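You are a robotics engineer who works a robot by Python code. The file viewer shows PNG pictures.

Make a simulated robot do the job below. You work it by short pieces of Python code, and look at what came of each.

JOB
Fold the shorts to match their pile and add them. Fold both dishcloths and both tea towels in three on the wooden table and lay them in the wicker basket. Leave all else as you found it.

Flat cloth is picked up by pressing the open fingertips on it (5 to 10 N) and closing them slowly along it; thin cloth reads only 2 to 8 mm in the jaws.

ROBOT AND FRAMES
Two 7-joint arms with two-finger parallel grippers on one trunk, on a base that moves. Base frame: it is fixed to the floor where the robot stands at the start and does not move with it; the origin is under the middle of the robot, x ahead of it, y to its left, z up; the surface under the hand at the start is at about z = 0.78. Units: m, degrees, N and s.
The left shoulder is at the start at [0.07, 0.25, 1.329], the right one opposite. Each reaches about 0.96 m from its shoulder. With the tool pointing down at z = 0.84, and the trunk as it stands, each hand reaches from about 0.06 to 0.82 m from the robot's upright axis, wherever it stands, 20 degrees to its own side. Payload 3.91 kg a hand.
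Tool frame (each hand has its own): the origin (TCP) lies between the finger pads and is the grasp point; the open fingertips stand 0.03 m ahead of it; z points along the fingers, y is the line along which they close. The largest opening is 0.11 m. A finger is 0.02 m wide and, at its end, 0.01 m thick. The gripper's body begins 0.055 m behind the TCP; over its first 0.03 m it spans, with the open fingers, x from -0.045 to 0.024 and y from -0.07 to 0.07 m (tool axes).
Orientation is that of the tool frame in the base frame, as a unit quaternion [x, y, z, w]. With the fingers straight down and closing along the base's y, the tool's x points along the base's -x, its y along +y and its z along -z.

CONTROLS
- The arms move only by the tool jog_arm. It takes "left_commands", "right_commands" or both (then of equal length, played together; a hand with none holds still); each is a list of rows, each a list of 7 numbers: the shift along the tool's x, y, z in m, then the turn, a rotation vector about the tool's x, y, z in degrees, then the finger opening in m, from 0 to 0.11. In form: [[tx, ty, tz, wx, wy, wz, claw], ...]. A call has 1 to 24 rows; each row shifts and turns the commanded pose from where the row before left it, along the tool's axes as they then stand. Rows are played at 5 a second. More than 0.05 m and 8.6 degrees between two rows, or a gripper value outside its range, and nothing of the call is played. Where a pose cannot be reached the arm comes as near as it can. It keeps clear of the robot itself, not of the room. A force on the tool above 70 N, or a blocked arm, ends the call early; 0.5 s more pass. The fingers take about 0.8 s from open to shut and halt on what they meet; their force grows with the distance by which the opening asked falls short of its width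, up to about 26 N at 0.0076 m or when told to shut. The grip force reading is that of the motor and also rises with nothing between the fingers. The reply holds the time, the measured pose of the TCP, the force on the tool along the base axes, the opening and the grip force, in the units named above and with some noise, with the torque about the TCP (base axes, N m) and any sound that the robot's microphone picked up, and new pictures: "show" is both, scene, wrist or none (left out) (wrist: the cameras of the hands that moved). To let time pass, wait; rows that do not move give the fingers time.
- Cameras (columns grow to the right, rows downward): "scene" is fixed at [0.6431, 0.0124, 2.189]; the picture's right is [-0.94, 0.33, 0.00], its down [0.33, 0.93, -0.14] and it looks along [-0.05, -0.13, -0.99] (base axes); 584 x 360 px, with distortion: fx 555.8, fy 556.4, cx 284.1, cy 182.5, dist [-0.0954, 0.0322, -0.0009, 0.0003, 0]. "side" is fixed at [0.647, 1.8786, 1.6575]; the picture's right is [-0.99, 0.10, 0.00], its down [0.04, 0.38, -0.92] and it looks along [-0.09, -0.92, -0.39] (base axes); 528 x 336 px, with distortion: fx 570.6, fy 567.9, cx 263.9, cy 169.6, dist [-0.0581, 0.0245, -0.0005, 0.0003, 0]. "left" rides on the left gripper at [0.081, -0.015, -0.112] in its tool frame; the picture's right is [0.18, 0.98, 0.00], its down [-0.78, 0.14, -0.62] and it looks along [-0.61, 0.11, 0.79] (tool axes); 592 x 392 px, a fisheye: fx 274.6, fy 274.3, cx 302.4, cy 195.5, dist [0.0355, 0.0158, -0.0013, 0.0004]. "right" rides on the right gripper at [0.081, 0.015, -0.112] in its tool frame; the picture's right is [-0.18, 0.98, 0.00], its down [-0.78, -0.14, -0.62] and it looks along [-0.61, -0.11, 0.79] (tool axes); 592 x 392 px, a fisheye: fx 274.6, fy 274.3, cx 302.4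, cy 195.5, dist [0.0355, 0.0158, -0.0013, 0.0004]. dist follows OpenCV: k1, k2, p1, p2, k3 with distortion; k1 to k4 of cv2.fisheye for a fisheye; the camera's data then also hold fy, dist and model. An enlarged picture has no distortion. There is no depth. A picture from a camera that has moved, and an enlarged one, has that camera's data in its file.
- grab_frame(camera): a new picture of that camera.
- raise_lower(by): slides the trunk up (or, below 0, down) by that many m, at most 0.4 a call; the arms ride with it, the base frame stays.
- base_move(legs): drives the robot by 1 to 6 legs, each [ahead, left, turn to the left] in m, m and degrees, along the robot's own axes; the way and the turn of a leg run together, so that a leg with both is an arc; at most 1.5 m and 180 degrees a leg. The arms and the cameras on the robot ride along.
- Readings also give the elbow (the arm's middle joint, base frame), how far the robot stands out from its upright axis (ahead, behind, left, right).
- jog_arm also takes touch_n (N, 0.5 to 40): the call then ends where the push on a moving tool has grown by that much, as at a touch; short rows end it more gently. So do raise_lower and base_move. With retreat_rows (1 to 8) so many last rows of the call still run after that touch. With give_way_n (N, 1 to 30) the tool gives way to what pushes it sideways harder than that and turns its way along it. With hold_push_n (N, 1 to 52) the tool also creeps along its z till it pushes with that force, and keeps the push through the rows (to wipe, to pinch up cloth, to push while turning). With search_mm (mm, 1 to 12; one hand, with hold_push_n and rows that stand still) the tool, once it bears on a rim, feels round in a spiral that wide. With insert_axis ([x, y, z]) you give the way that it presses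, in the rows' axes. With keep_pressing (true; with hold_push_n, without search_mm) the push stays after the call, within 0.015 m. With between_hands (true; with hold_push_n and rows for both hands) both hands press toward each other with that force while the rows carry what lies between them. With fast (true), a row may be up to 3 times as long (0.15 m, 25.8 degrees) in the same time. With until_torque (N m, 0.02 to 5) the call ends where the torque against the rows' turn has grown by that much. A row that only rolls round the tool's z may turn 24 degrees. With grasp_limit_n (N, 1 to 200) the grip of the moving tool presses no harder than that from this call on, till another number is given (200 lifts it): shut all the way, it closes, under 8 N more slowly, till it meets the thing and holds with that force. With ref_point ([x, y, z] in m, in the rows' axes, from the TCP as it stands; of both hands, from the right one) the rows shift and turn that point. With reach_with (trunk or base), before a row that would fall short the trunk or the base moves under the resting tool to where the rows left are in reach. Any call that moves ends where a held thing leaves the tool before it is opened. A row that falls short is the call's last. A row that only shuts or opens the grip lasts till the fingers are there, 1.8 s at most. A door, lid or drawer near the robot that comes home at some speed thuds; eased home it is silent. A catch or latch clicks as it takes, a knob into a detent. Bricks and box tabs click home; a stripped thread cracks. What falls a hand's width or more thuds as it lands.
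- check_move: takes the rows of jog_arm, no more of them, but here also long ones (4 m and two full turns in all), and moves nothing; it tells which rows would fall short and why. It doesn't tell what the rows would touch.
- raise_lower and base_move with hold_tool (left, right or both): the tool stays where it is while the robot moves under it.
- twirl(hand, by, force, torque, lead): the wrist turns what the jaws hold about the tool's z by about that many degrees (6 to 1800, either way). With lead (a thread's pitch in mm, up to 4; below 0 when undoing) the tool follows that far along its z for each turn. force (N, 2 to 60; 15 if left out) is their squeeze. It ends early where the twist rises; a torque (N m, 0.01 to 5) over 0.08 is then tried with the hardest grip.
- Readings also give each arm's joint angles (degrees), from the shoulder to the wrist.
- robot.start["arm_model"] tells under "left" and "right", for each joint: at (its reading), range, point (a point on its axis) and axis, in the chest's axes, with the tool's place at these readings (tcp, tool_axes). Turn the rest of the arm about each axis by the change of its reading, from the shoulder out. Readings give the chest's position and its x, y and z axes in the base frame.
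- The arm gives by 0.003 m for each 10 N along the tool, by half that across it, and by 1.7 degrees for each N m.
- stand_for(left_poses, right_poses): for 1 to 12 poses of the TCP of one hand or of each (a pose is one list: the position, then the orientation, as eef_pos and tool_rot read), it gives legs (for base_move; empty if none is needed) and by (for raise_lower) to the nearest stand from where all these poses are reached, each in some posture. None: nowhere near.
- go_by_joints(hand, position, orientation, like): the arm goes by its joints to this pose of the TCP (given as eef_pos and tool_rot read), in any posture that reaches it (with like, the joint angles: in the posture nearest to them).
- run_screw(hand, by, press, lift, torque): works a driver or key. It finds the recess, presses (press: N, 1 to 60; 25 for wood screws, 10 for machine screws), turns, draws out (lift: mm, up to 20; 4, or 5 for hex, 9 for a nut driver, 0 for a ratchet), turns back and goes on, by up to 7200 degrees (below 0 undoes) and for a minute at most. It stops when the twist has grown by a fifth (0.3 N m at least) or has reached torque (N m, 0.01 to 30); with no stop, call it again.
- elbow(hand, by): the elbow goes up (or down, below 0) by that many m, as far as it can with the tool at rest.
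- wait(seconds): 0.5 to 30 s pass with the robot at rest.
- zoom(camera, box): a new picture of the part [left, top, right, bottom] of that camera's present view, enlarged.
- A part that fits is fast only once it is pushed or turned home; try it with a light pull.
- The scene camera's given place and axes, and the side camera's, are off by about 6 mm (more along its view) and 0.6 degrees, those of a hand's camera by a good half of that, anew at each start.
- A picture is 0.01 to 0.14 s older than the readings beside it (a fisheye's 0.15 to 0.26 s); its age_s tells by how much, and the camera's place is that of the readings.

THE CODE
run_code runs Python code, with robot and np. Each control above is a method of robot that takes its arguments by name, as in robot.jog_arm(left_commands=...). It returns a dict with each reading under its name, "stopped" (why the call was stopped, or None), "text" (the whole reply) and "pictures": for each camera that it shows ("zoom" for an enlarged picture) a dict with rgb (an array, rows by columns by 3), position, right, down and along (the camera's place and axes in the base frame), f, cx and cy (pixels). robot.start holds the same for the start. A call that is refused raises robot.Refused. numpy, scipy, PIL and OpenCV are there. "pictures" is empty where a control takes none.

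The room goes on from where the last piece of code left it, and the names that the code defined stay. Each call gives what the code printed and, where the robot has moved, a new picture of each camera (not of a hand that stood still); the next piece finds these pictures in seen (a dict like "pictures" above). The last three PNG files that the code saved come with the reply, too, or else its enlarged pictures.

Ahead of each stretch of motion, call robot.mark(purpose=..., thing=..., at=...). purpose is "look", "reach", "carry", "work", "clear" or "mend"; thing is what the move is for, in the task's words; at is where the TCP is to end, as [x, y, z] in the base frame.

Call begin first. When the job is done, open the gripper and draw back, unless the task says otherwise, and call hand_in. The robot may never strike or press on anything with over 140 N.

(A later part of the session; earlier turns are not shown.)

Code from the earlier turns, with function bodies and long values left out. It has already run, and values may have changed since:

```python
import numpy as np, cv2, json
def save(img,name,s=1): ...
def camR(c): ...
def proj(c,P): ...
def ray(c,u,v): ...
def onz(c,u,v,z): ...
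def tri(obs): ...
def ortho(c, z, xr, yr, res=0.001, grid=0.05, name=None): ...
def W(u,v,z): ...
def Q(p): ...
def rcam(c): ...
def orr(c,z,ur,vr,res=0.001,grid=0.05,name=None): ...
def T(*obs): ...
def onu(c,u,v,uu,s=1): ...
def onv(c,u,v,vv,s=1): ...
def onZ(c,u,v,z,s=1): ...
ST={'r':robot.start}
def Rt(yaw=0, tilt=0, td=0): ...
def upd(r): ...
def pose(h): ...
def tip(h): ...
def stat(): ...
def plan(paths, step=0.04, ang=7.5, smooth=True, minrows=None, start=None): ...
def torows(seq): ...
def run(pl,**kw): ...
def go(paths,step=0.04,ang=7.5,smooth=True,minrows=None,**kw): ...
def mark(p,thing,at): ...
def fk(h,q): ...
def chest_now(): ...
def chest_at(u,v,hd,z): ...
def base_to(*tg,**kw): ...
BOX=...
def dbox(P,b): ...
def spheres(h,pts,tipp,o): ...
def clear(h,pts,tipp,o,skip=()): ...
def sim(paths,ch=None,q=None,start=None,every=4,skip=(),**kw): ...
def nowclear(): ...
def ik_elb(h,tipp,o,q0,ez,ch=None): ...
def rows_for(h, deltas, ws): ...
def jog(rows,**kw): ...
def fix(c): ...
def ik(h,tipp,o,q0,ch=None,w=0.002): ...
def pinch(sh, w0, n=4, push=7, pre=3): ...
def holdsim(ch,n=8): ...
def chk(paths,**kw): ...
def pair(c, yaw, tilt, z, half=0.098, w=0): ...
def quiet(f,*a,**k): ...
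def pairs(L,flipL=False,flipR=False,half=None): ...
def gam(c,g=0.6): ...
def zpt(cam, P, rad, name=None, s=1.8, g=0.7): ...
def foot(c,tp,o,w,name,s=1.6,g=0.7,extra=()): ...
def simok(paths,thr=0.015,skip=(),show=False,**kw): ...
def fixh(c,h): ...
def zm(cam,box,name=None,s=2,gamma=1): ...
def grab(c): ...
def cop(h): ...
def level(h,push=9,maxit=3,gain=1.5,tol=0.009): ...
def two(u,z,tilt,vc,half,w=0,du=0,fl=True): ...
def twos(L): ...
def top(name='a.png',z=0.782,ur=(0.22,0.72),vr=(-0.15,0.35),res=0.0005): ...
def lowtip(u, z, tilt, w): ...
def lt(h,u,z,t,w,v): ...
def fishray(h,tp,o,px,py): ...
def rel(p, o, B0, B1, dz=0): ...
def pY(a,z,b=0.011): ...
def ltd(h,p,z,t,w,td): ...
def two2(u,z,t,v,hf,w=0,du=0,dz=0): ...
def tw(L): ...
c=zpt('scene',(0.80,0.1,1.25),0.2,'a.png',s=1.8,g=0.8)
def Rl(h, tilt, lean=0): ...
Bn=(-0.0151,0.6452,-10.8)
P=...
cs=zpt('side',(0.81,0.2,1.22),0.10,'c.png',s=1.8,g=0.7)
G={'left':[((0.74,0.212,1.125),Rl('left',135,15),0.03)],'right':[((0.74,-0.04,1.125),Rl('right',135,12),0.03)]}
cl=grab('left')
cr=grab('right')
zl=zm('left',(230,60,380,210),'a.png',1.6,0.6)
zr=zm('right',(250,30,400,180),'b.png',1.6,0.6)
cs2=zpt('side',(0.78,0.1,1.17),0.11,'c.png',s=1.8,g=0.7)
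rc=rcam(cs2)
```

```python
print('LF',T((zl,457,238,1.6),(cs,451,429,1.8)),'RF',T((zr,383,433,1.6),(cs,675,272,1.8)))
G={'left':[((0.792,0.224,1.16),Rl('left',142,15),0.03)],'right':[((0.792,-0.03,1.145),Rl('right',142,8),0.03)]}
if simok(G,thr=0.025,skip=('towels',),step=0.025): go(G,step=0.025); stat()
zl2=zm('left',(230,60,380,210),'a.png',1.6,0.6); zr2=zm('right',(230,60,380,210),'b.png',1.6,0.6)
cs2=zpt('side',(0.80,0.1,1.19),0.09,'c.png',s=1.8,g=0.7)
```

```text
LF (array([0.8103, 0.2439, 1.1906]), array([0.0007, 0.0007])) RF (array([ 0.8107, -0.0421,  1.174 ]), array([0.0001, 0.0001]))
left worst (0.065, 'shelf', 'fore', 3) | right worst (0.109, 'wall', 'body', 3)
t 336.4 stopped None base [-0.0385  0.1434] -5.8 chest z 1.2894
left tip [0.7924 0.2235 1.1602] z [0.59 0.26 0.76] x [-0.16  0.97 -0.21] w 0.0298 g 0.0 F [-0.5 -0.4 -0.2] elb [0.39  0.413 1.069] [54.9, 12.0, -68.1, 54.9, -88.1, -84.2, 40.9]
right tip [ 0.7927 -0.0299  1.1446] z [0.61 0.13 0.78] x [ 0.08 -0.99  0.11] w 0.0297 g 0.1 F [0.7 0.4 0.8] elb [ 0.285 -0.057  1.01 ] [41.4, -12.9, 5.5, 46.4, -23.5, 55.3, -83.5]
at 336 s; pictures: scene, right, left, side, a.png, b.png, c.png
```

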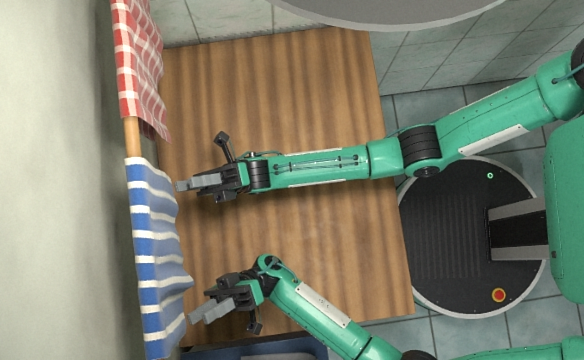

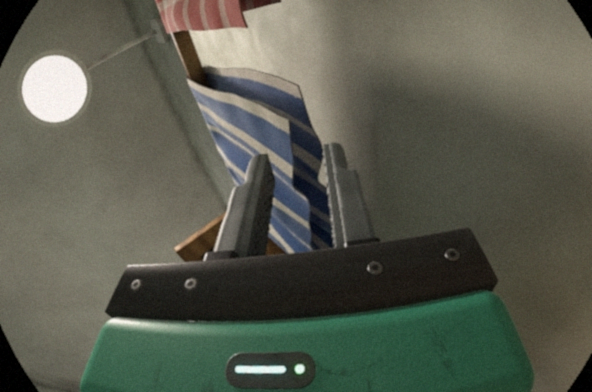

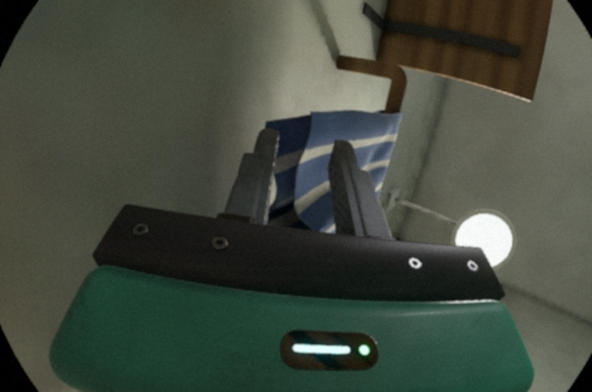

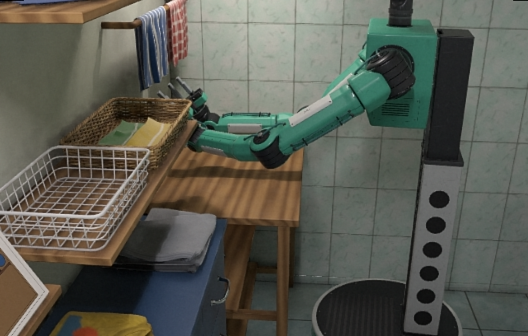

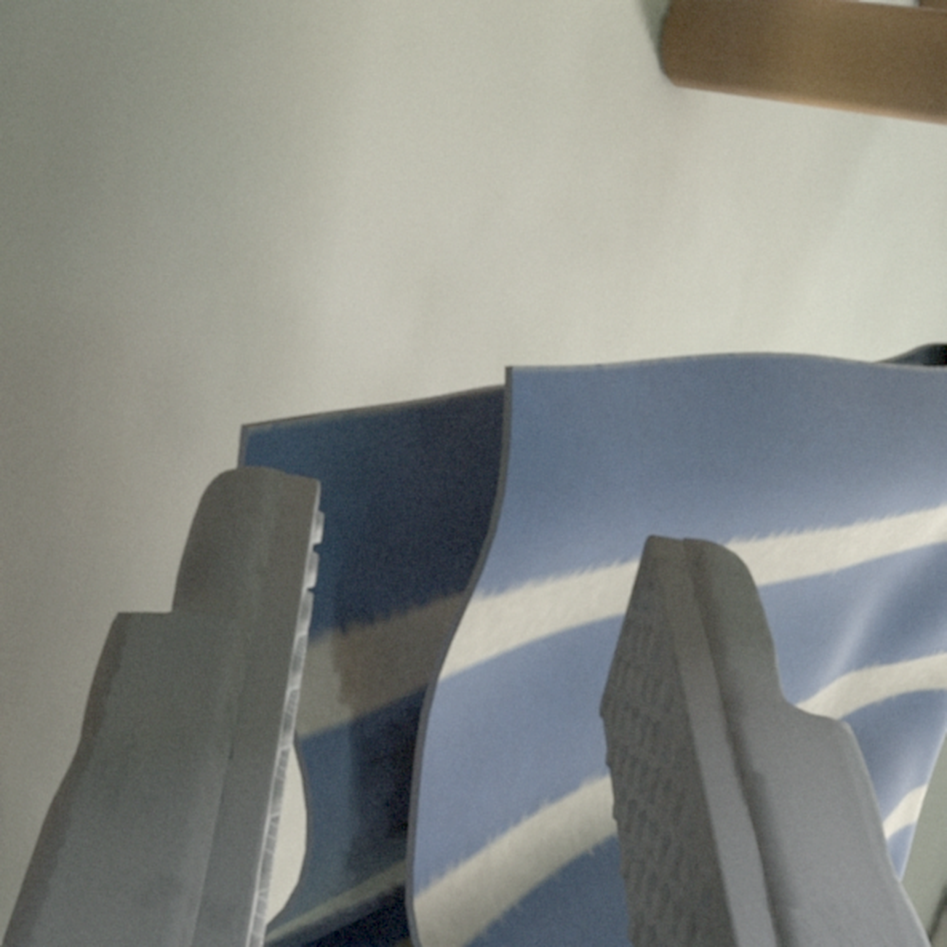

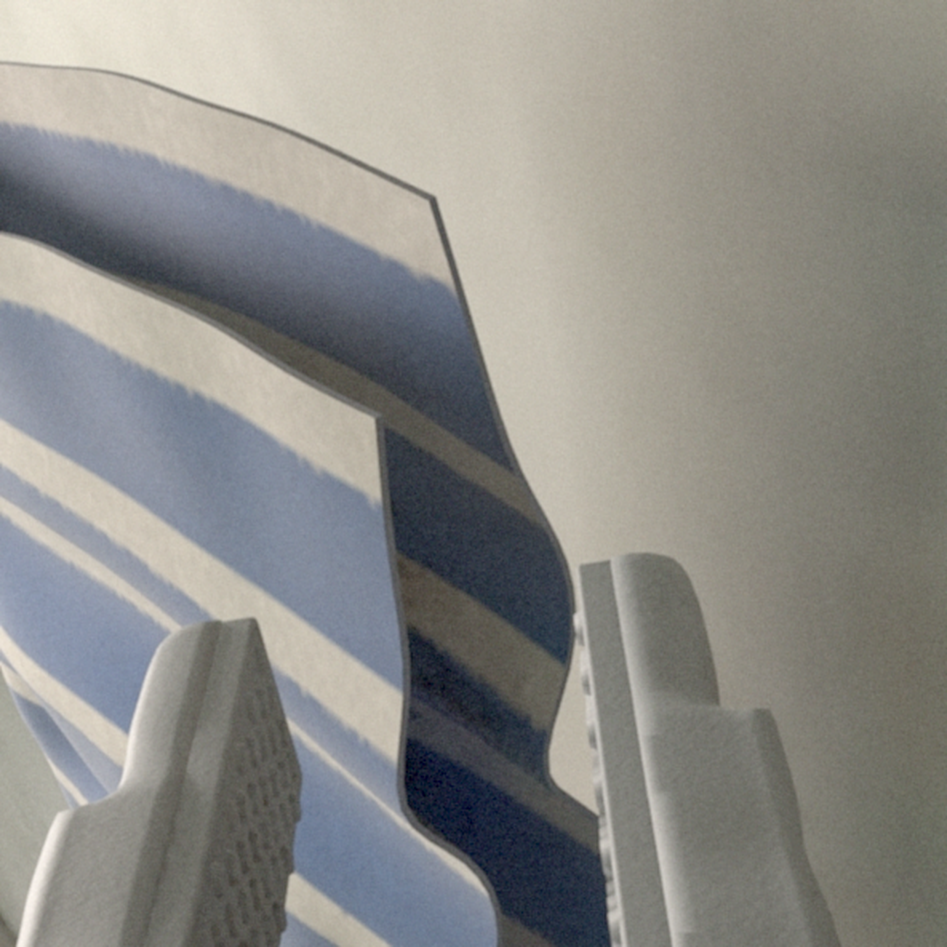

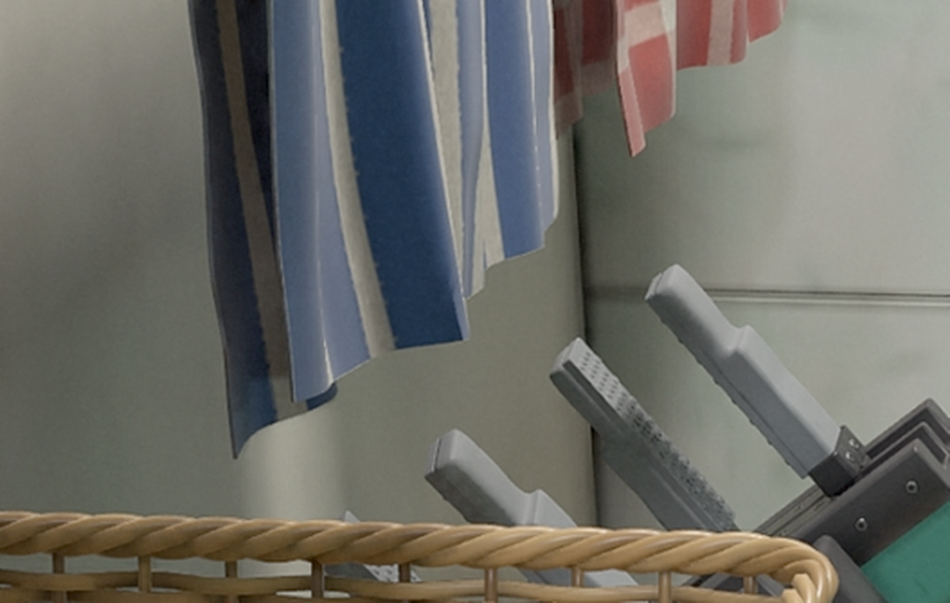

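```python
print('LF',T((zl,457,238,1.6),(zl2,510,368,1.6)),T((zl,457,238,1.6),(zl2,510,368,1.6),(cs,451,429,1.8)))
print('LB',T((zl,250,285,1.6),(zl2,244,426,1.6)),T((zl,250,285,1.6),(zl2,244,426,1.6),(cs,401,478,1.8)))
print('RF',T((zr,383,433,1.6),(zr2,380,418,1.6)),T((zr,383,433,1.6),(zr2,380,418,1.6),(cs,675,272,1.8)))
print('RB',T((zr,403,260,1.6),(zr2,434,198,1.6)))
print('edge L',[onZ(zl2,*p,1.189,1.6) for p in [(510,368),(500,510),(470,600),(435,690),(412,890)]])
print('edge R',[onZ(zr2,*p,1.174,1.6) for p in [(380,418),(386,505),(403,660),(403,800)]])
print('back L',[onZ(zl2,*p,1.17,1.6) for p in [(244,426),(295,740)]],'back R',[onZ(zr2,*p,1.18,1.6) for p in [(434,198),(457,292),(517,478),(572,600)]])
rc=rcam(cs2)
for h in ('left','right'):
    o=pose(h)[1]; print(h,[np.round(proj(rc,[tip(h)+o.apply([sx*0.01,sy*0.015,0])])[0]*1.8) for sy in (1,-1) for sx in (1,-1)])
```

```text
LF (array([0.8128, 0.2433, 1.1942]), array([0.0003, 0.0003])) (array([0.8104, 0.2437, 1.1905]), array([0.0008, 0.0003, 0.0007]))
LB (array([0.8367, 0.2311, 1.1746]), array([0.0002, 0.0002])) (array([0.8325, 0.2317, 1.1702]), array([0.0006, 0.0004, 0.0002]))
RF (array([ 0.8073, -0.0441,  1.1707]), array([0.0006, 0.0006])) (array([ 0.8103, -0.0415,  1.1742]), array([0.0007, 0.0009, 0.0003]))
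RB (array([ 0.8279, -0.0576,  1.1825]), array([0.0004, 0.0004]))
edge L [array([0.8096, 0.2436, 1.189 ]), array([0.8074, 0.2272, 1.189 ]), array([0.8093, 0.2155, 1.189 ]), array([0.8121, 0.2028, 1.189 ]), array([0.8101, 0.175 , 1.189 ])]
edge R [array([ 0.8093, -0.0412,  1.174 ]), array([ 0.8074, -0.0306,  1.174 ]), array([ 0.8045, -0.009 ,  1.174 ]), array([0.7991, 0.012 , 1.174 ])]
back L [array([0.8328, 0.2318, 1.17  ]), array([0.8186, 0.197 , 1.17  ])] back R [array([ 0.8262, -0.0584,  1.18  ]), array([ 0.827 , -0.0469,  1.18  ]), array([ 0.831 , -0.0193,  1.18  ]), array([0.8369, 0.0041, 1.18  ])]
left [array([436., 506.]), array([443., 473.]), array([357., 569.]), array([364., 535.])]
right [array([592., 368.]), array([582., 390.]), array([662., 312.]), array([653., 334.])]
at 336 s; pictures: none, as the robot has not moved
```

```python
G={'left':[((0.8075,0.232,1.184),Rl('left',143,15),0.028),((0.8075,0.235,1.212),Rl('left',143,15),0.028)],'right':[((0.807,-0.032,1.166),Rl('right',143,6),0.028),((0.807,-0.031,1.195),Rl('right',143,6),0.028)]}
if simok(G,thr=0.015,skip=('towels',),step=0.012): go(G,step=0.012); stat()
zl2=zm('left',(230,70,380,220),'a.png',1.6,0.6); zr2=zm('right',(220,80,370,230),'b.png',1.6,0.6)
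cs2=zpt('side',(0.80,0.12,1.19),0.08,'c.png',s=1.8,g=0.7)
```

```text
left worst (0.028, 'shelf', 'fore', 6) | right worst (0.093, 'wall', 'body', 3)
t 338.7 stopped None base [-0.0385  0.1434] -5.8 chest z 1.2895
left tip [0.8074 0.2348 1.2118] z [0.58 0.26 0.77] x [-0.16  0.97 -0.2 ] w 0.0298 g 0.0 F [-0.5 -0.4 -0.3] elb [0.401 0.424 1.089] [58.1, 13.8, -66.4, 57.3, -87.1, -80.7, 39.0]
right tip [ 0.8054 -0.0312  1.1966] z [0.6  0.11 0.79] x [ 0.07 -0.99  0.09] w 0.0297 g 0.1 F [0.7 0.6 0.9] elb [ 0.298 -0.052  1.024] [44.1, -13.9, 5.8, 49.4, -23.2, 50.0, -83.2]
at 339 s; pictures: scene, right, left, side, a.png, b.png, c.png
```

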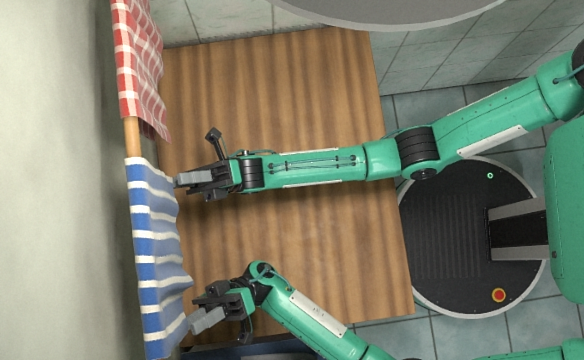

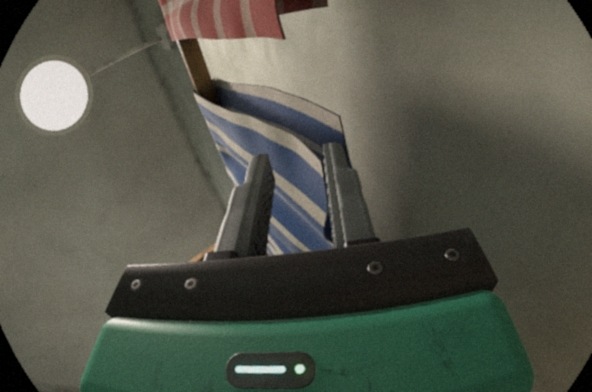

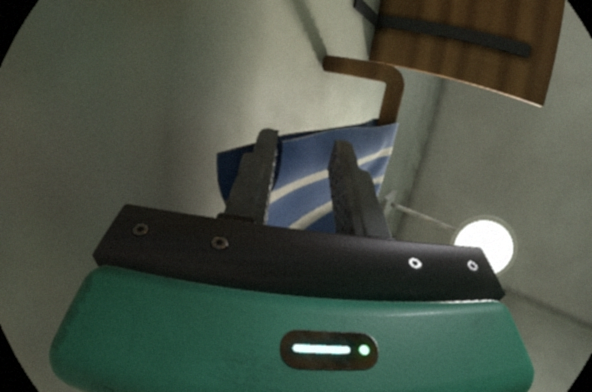

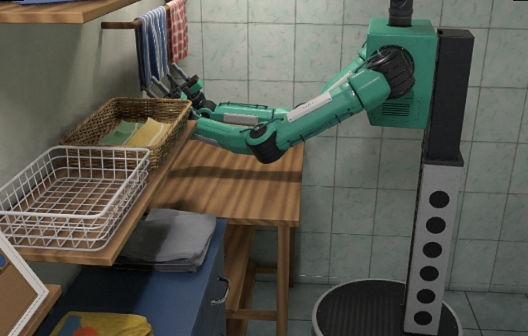

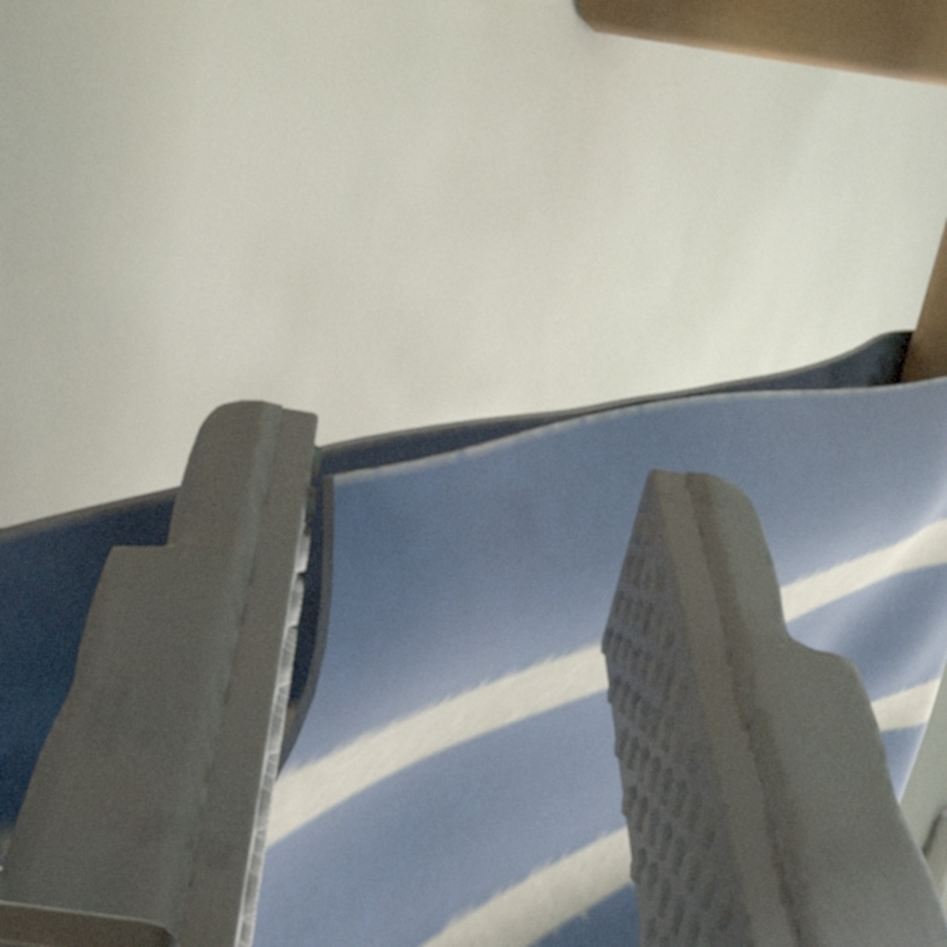

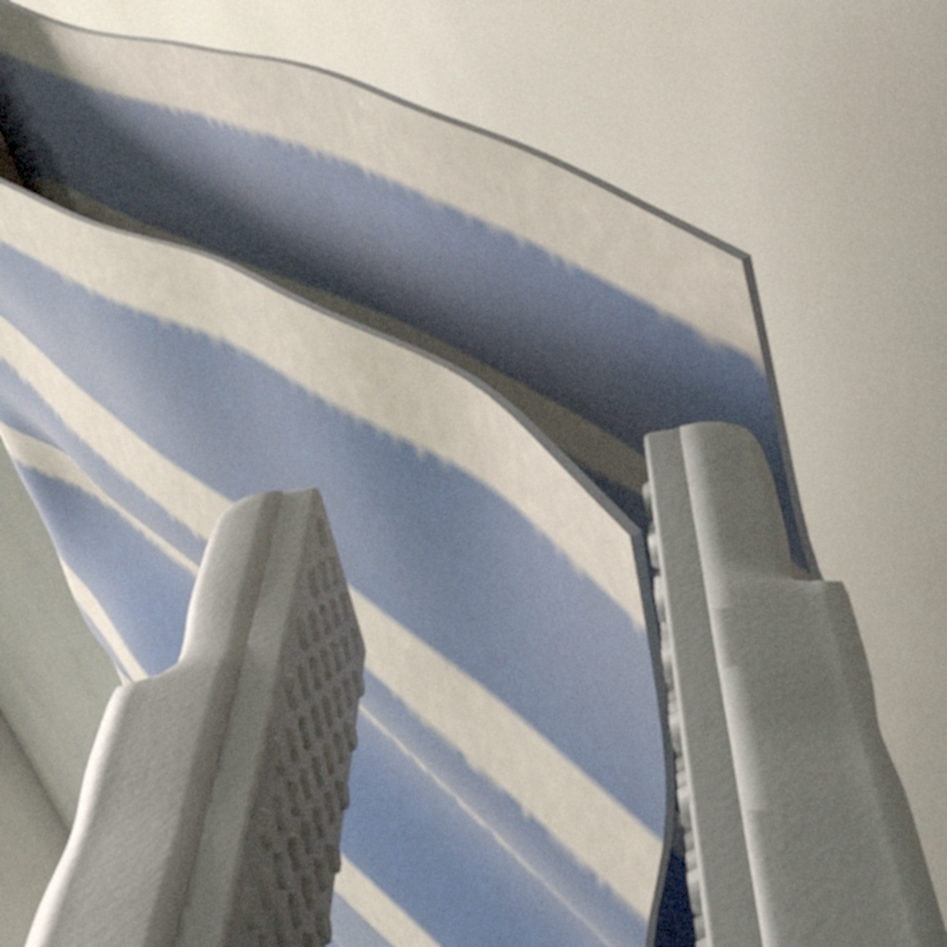

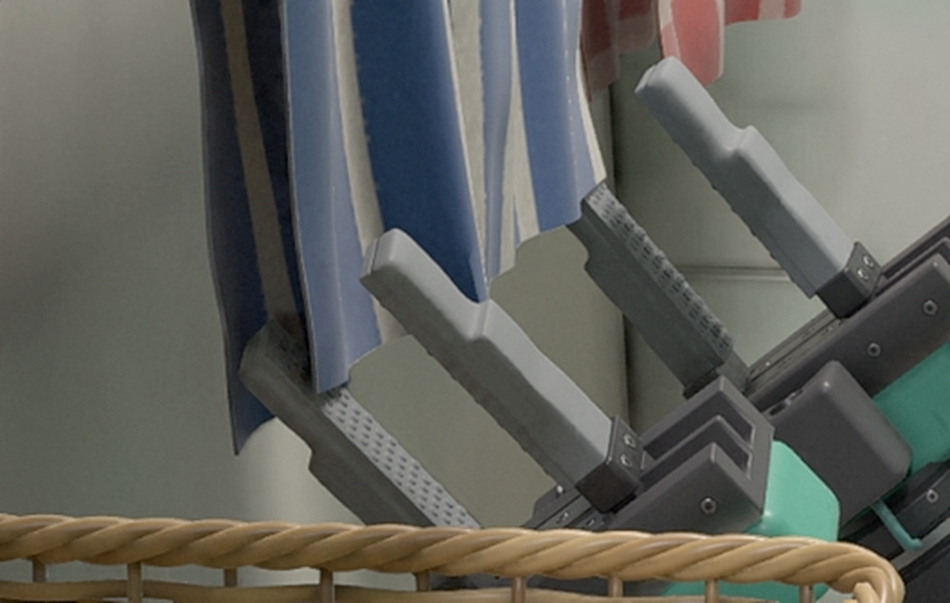

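```python
G={'left':[((0.805,0.235,1.2125),None,0.0),(None,None,0)],'right':[((0.803,-0.031,1.197),None,0.0),(None,None,0)]}
go(G,minrows=[3,2]); stat()
zl2=zm('left',(230,70,380,220),'a.png',1.6,0.6); zr2=zm('right',(220,80,370,230),'b.png',1.6,0.6)
cs2=zpt('side',(0.80,0.12,1.19),0.08,'c.png',s=1.8,g=0.7)
```

```text
t 340.2 stopped None base [-0.0385  0.1434] -5.8 chest z 1.2895
left tip [0.8044 0.2347 1.2127] z [0.58 0.26 0.77] x [-0.15  0.97 -0.21] w 0.002 g 25.9 F [-0.7 -0.1 -0.1] elb [0.4   0.427 1.088] [57.9, 14.2, -66.3, 58.4, -87.0, -80.7, 38.4]
right tip [ 0.8027 -0.031   1.1968] z [0.6  0.11 0.79] x [ 0.06 -0.99  0.09] w 0.002 g 25.9 F [0.8 0.2 0.8] elb [ 0.296 -0.051  1.023] [43.8, -13.9, 5.7, 49.8, -23.2, 50.3, -83.2]
at 341 s; pictures: scene, right, left, side, a.png, b.png, c.png
```

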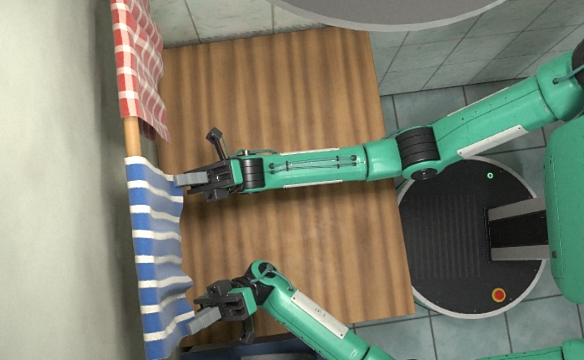

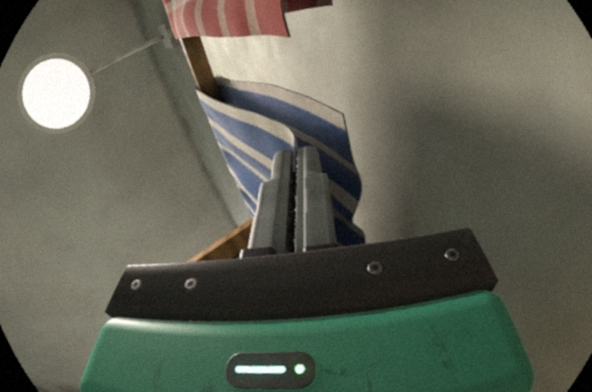

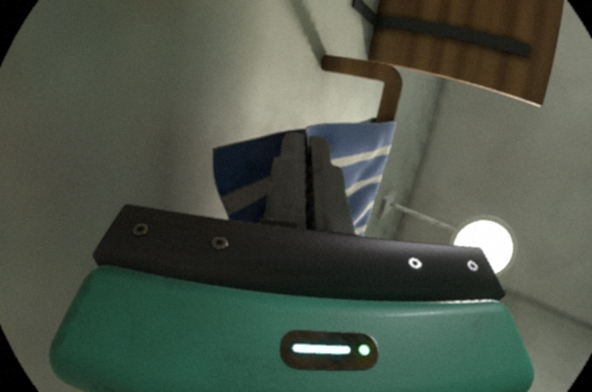

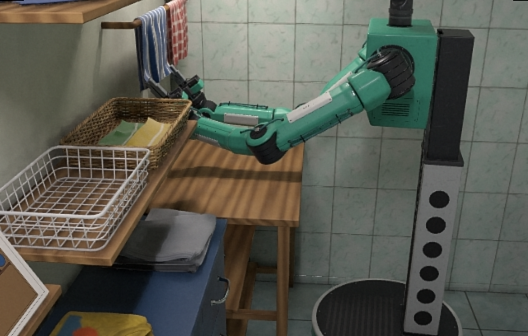

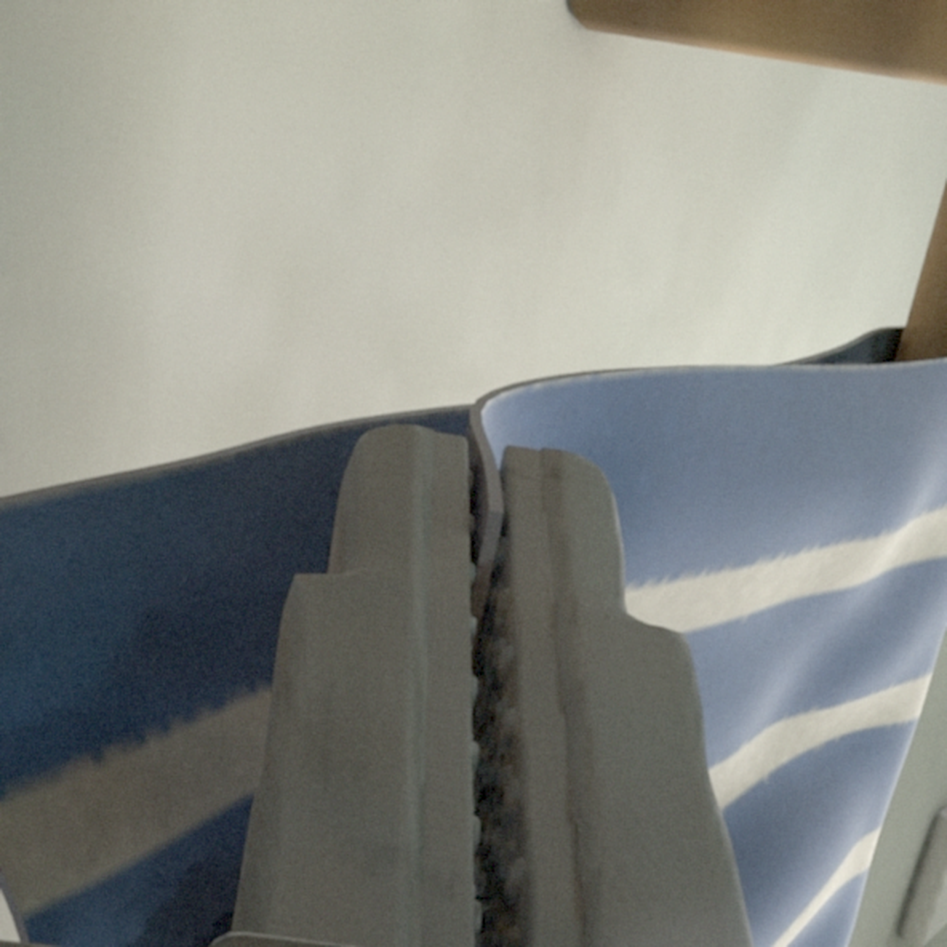

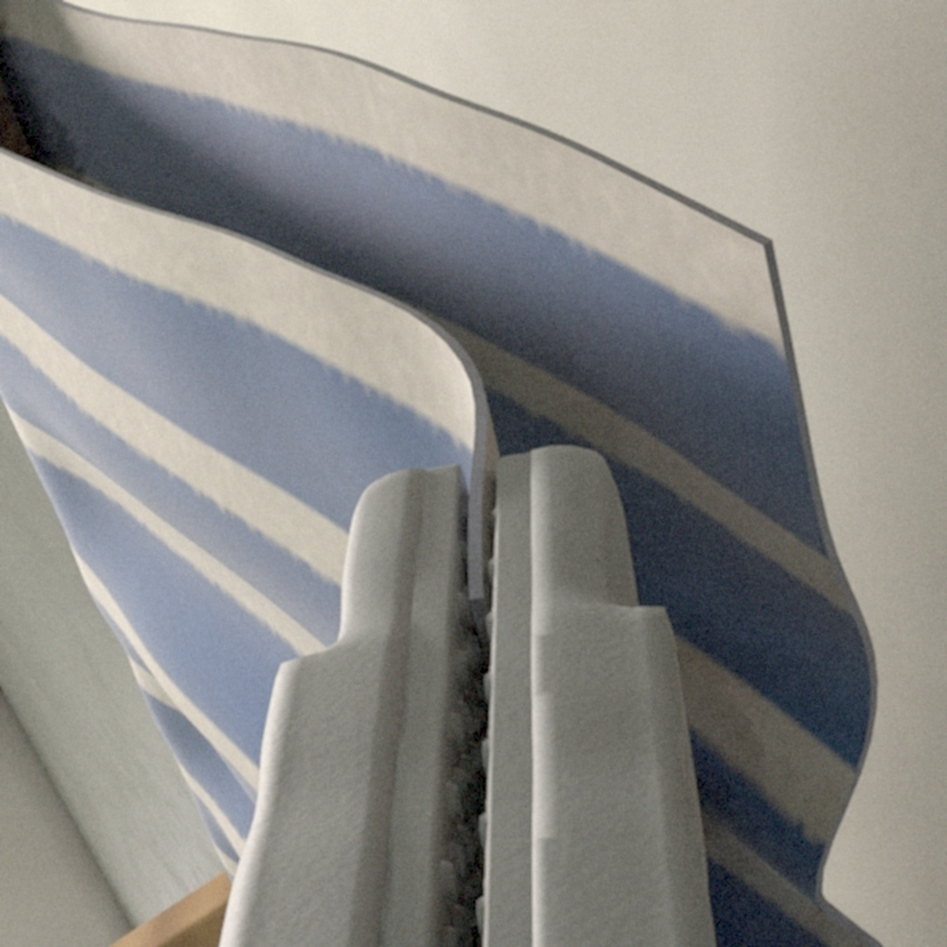

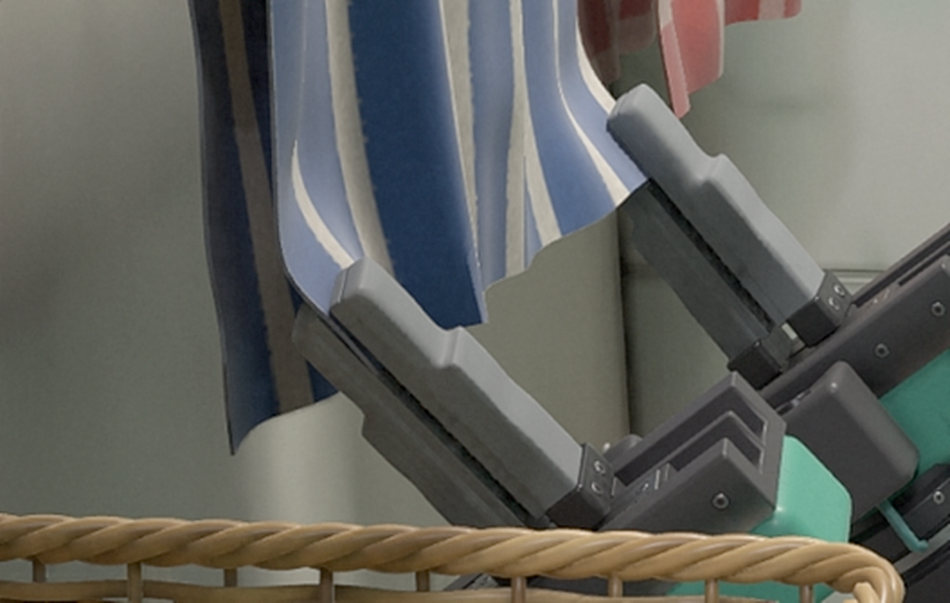

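```python
LN={'left':12,'right':4}
def tl(L):
    # rows (u,z,tilt,vc,half,w[,du[,dz]]) with the leans of the present grips
    out={'left':[],'right':[]}
    for a in L:
        u,z,t,v,h_,w=a[:6]; du=a[6] if len(a)>6 else 0; dz=a[7] if len(a)>7 else 0
        out['left'].append(((u+du,v+h_,z+dz),Rl('left',t,LN['left']),w)); out['right'].append(((u-du,v-h_,z-dz),Rl('right',t,LN['right']),w))
    return out
hf=0.134
P=tl([(0.755,1.185,135,0.09,hf,0,0,0.004),(0.68,1.13,120,0.075,hf,0)])
if simok(P,thr=0.02,skip=('towels',),show=True,step=0.025):
    mark('carry','blue striped tea towel',(0.25,0.2,1.28)); go(P,step=0.025); stat()
    print(holdsim.__name__); 
    for dz in (0.07,0.14,0.21):
        cp,cR=chest_now()
        for h in ('left','right'):
            qq,e_,pts=ik(h,tip(h)+[0,0,dz],pose(h)[1],ST['r'][h+'_joint angles'],(cp+[0,0,dz],cR)); print(dz,h,clear(h,pts,tip(h)+[0,0,dz],pose(h)[1]))
```

```text
l 0 [0.8  0.23 1.21] e0.000 elb [0.4  0.42 1.09] [ 58  14 -66  57 -87 -81  39] (0.027, 'shelf', 'cam')
l 3 [0.76 0.22 1.19] e0.000 elb [0.38 0.47 1.06] [ 52  20 -67  76 -82 -78  26] (0.034, 'shelf', 'cam')
l 6 [0.7  0.21 1.15] e0.000 elb [0.34 0.49 1.03] [ 45  23 -66  90 -74 -79  13] (0.068, 'shelf', 'cam')
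l 7 [0.68 0.21 1.13] e0.000 elb [0.33 0.5  1.02] [ 43  23 -67  94 -72 -80   9] (0.091, 'shelf', 'cam')
left worst (0.027, 'shelf', 'cam', 0)
r 0 [ 0.8  -0.03  1.2 ] e0.000 elb [ 0.3  -0.05  1.02] [ 44 -13   5  48 -22  51 -84] (0.097, 'wall', 'body')
r 3 [ 0.76 -0.04  1.18] e0.000 elb [ 0.23 -0.05  0.97] [ 31 -13   0  71 -21  33 -80] (0.135, 'table', 'elbow')
r 6 [ 0.7  -0.06  1.15] e0.000 elb [ 0.16 -0.07  0.92] [ 19  -8  -6  89 -20  15 -76] (0.126, 'table', 'fore')
r 7 [ 0.68 -0.06  1.13] e0.000 elb [ 0.14 -0.08  0.91] [ 16  -6  -7  94 -20  10 -75] (0.125, 'table', 'fore')
right worst (0.097, 'wall', 'body', 0)

t 343.0 stopped None base [-0.0385  0.1434] -5.8 chest z 1.289
left tip [0.6798 0.2086 1.1306] z [0.85 0.21 0.49] x [-0.18  0.98 -0.11] w 0.002 g 26.1 F [-1.3 -1.  -0.3] elb [0.331 0.497 1.02 ] [42.8, 23.5, -66.9, 94.4, -71.6, -80.5, 9.1]
right tip [ 0.6793 -0.0585  1.13  ] z [0.86 0.07 0.5 ] x [ 0.06 -1.    0.03] w 0.002 g 26.0 F [1.3 0.6 0.7] elb [ 0.132 -0.082  0.911] [15.3, -6.3, -7.2, 94.6, -21.8, 10.3, -73.3]
holdsim
0.07 left [(0.072, 'shelf', 'cam'), (0.081, 'baskets', 'cam')]
0.07 right [(0.164, 'towels', 'body'), (0.192, 'table', 'fore')]
0.14 left [(0.08, 'baskets', 'cam'), (0.086, 'shelf', 'cam')]
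0.14 right [(0.144, 'towels', 'body'), (0.257, 'rail', 'body')]
0.21 left [(0.092, 'baskets', 'cam'), (0.133, 'shelf', 'cam')]
0.21 right [(0.144, 'towels', 'body'), (0.222, 'rail', 'body')]
at 343 s; pictures: scene, right, left, side
```

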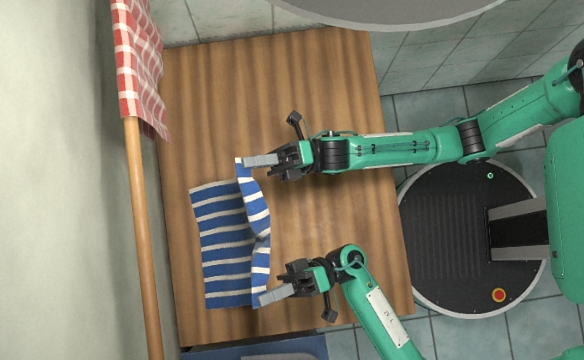

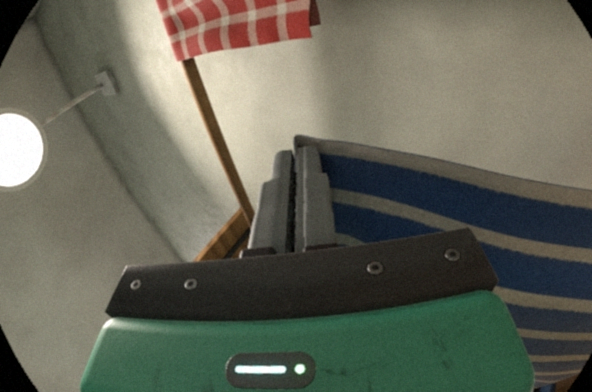

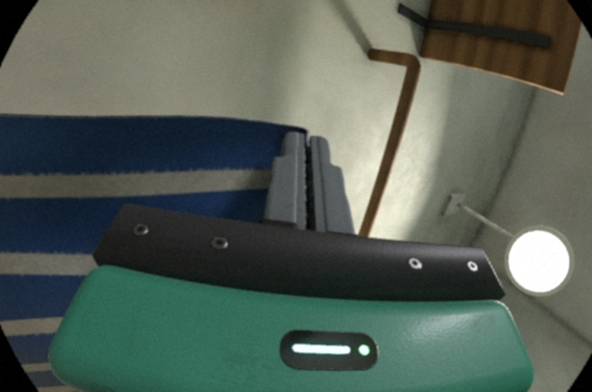

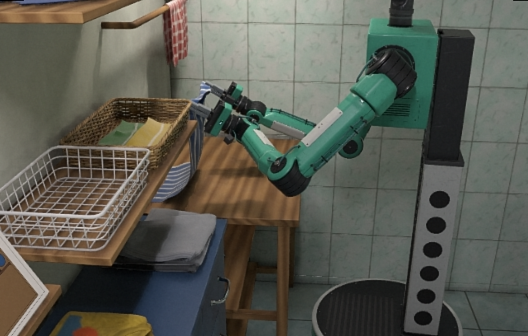

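```python
r=upd(robot.raise_lower(by=0.20)); base_to((-0.19,0.17,-8)); stat()
vc=0.06
P=tl([(0.40,1.29,95,vc+0.005,hf,0),(0.272,1.262,68,vc,hf,0)])
ok=simok(P,thr=0.04,show=True)
cs=zpt('side',(0.5,0.1,1.08),0.3,'c.png',s=1.8,g=0.8)
c=zpt('scene',(0.52,0.08,1.3),0.17,'a.png',s=1.8,g=0.8)
```

```text
[[-0.1535903993008736, 0.008243758443207985, -2.200000000000003]] None
t 350.6 stopped None base [-0.1889  0.17  ] -8.4 chest z 1.4894
left tip [0.529  0.2068 1.3304] z [0.85 0.17 0.49] x [-0.14  0.98 -0.11] w 0.002 g 26.3 F [-0.9 -1.1 -0.1] elb [0.192 0.51  1.22 ] [42.7, 23.6, -66.9, 94.4, -71.7, -80.5, 9.2]
right tip [ 0.5171 -0.0606  1.3302] z [0.87 0.03 0.49] x [ 0.02 -1.    0.03] w 0.002 g 26.0 F [1.4 1.2 1. ] elb [-0.031 -0.062  1.111] [15.2, -6.0, -7.5, 94.9, -21.2, 9.5, -73.6]
l 0 [0.53 0.21 1.33] e0.000 elb [0.19 0.51 1.22] [ 43  23 -67  94 -72 -80  10] (0.184, 'baskets', 'body')
l 3 [0.43 0.2  1.3 ] e0.000 elb [0.15 0.51 1.19] [ 35  23 -67 113 -59 -90 -11] (0.292, 'baskets', 'body')
l 6 [0.34 0.2  1.27] e0.000 elb [0.12 0.49 1.15] [  28   18  -66  127  -51 -105  -28] (0.389, 'table', 'elbow')
l 8 [0.27 0.19 1.26] e0.000 elb [0.07 0.45 1.12] [  21   12  -65  134  -50 -115  -39] (0.373, 'table', 'elbow')
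left worst (0.184, 'baskets', 'body', 0)
r 0 [ 0.52 -0.06  1.33] e0.000 elb [-0.03 -0.06  1.11] [ 15  -6  -7  94 -21  10 -74] (0.291, 'swall', 'cam')
r 3 [ 0.43 -0.07  1.3 ] e0.000 elb [-0.11 -0.14  1.1 ] [  5   7 -15 116 -13 -19 -71] (0.259, 'swall', 'elbow')
r 6 [ 0.34 -0.07  1.27] e0.000 elb [-0.17 -0.19  1.1 ] [ -3  16 -17 135  -4 -47 -72] (0.21, 'swall', 'elbow')
r 8 [ 0.27 -0.07  1.26] e0.008 elb [-0.19 -0.18  1.1 ] [ -6  15 -14 144   2 -66 -76] (0.218, 'swall', 'elbow')
right worst (0.201, 'swall', 'elbow', 7)

right hand would fall short: row 8 (row 8: joint 4 at its end (1 is at the shoulder); short by 0.01 m and 2.0 degrees; the last pose is in reach with the trunk moved by -0.35 m; with reach_with the robot looks for a place from which the rows are in reach)
NOT OK
at 352 s; pictures: scene, right, left, side, c.png, a.png
```

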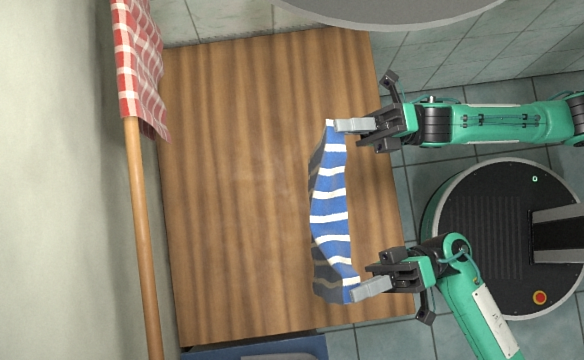

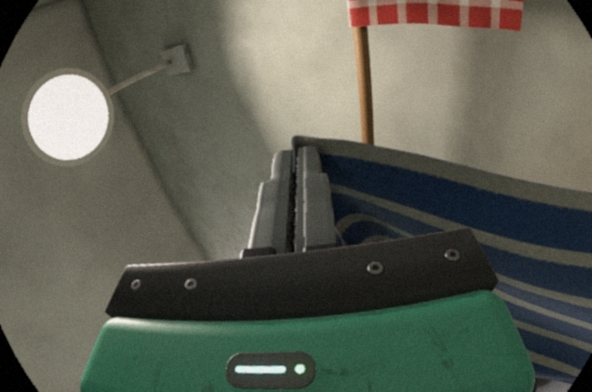

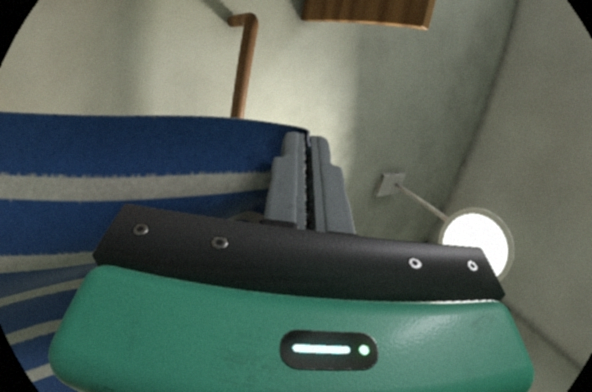

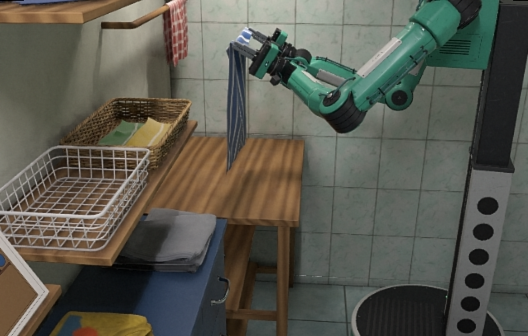

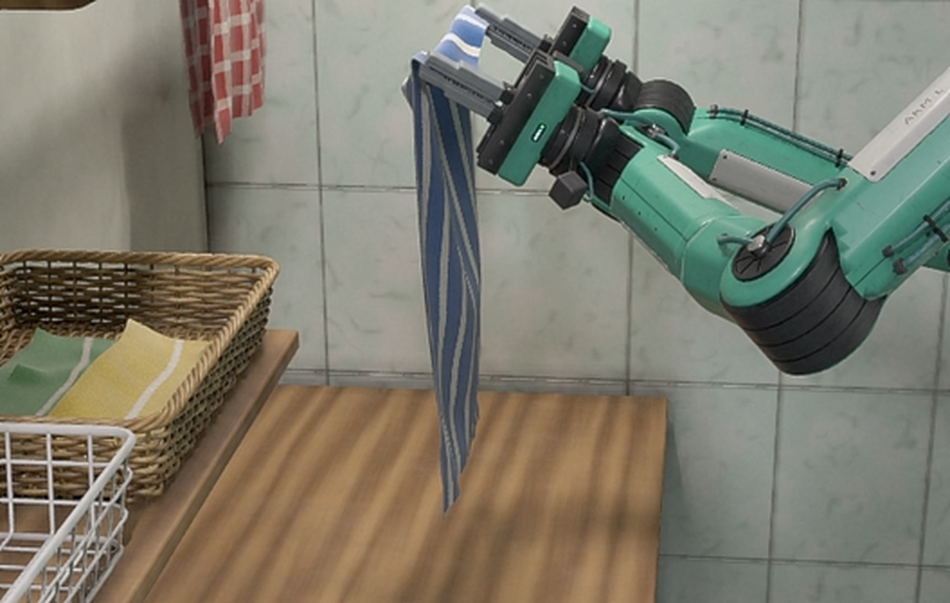

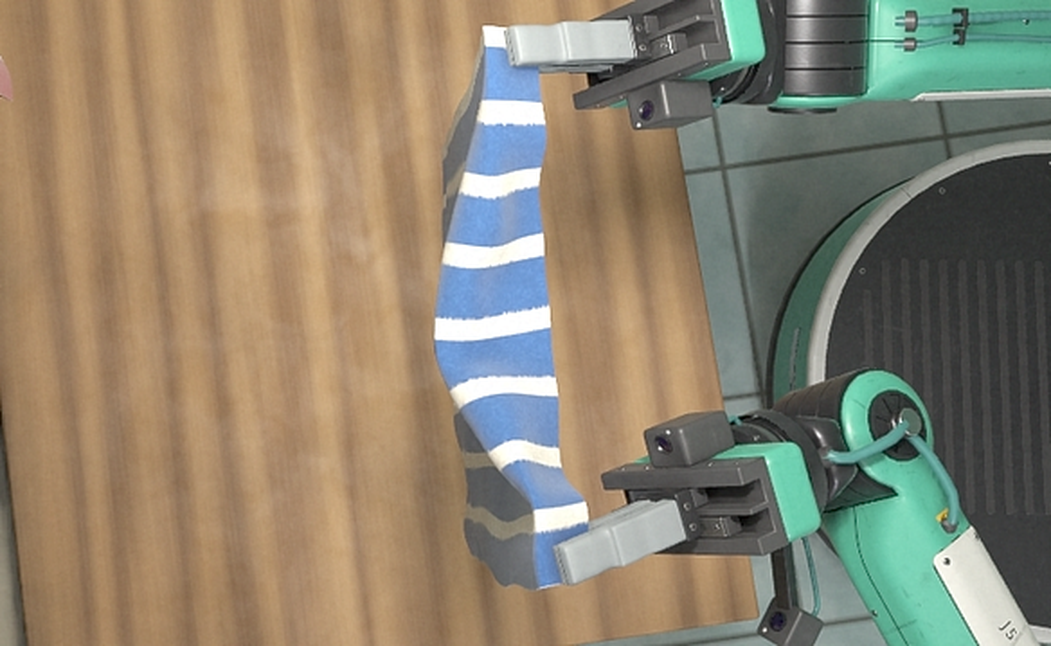

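```python
import inspect
print(BOX)
stat()
```

```text
{'shelf': ((0.62, 0.93), (0.322, 1.14), (1.1, 1.122)), 'baskets': ((0.62, 0.9), (0.335, 1.12), (1.12, 1.195)), 'upshelf': ((0.615, 0.93), (0.315, 1.14), (1.52, 1.56)), 'wall': ((0.905, 1.2), (-1, 2), (0, 3)), 'swall': ((-1, 1), (-0.8, -0.465), (0, 3)), 'table': ((0.31, 0.92), (-0.465, 0.312), (0.74, 0.78)), 'cab': ((0.54, 0.92), (0.327, 1.2), (0, 0.78)), 'handles': ((0.495, 0.55), (0.4, 1.1), (0.1, 0.73)), 'rail': ((0.808, 0.832), (-0.44, 0.29), (1.395, 1.42)), 'bracket': ((0.81, 0.92), (0.27, 0.3), (1.39, 1.42)), 'towels': ((0.785, 0.85), (-0.39, 0.25), (1.18, 1.42)), 'gtable': ((0.3, 0.92), (1.13, 2.0), (0.72, 0.79))}
t 350.6 stopped None base [-0.1889  0.17  ] -8.4 chest z 1.4894
left tip [0.529  0.2068 1.3304] z [0.85 0.17 0.49] x [-0.14  0.98 -0.11] w 0.002 g 26.3 F [-0.9 -1.1 -0.1] elb [0.192 0.51  1.22 ] [42.7, 23.6, -66.9, 94.4, -71.7, -80.5, 9.2]
right tip [ 0.5171 -0.0606  1.3302] z [0.87 0.03 0.49] x [ 0.02 -1.    0.03] w 0.002 g 26.0 F [1.4 1.2 1. ] elb [-0.031 -0.062  1.111] [15.2, -6.0, -7.5, 94.9, -21.2, 9.5, -73.6]
at 352 s; pictures: none, as the robot has not moved
```

```python
s=grab('side'); save(s['rgb'],'a.png',2)
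s2=grab('scene'); save(s2['rgb'],'b.png',2)
z=zpt('side',(0.53,0.07,1.08),0.33,'c.png',1.5,0.8)
```

```text
at 356 s; pictures: a.png, b.png, c.png
```

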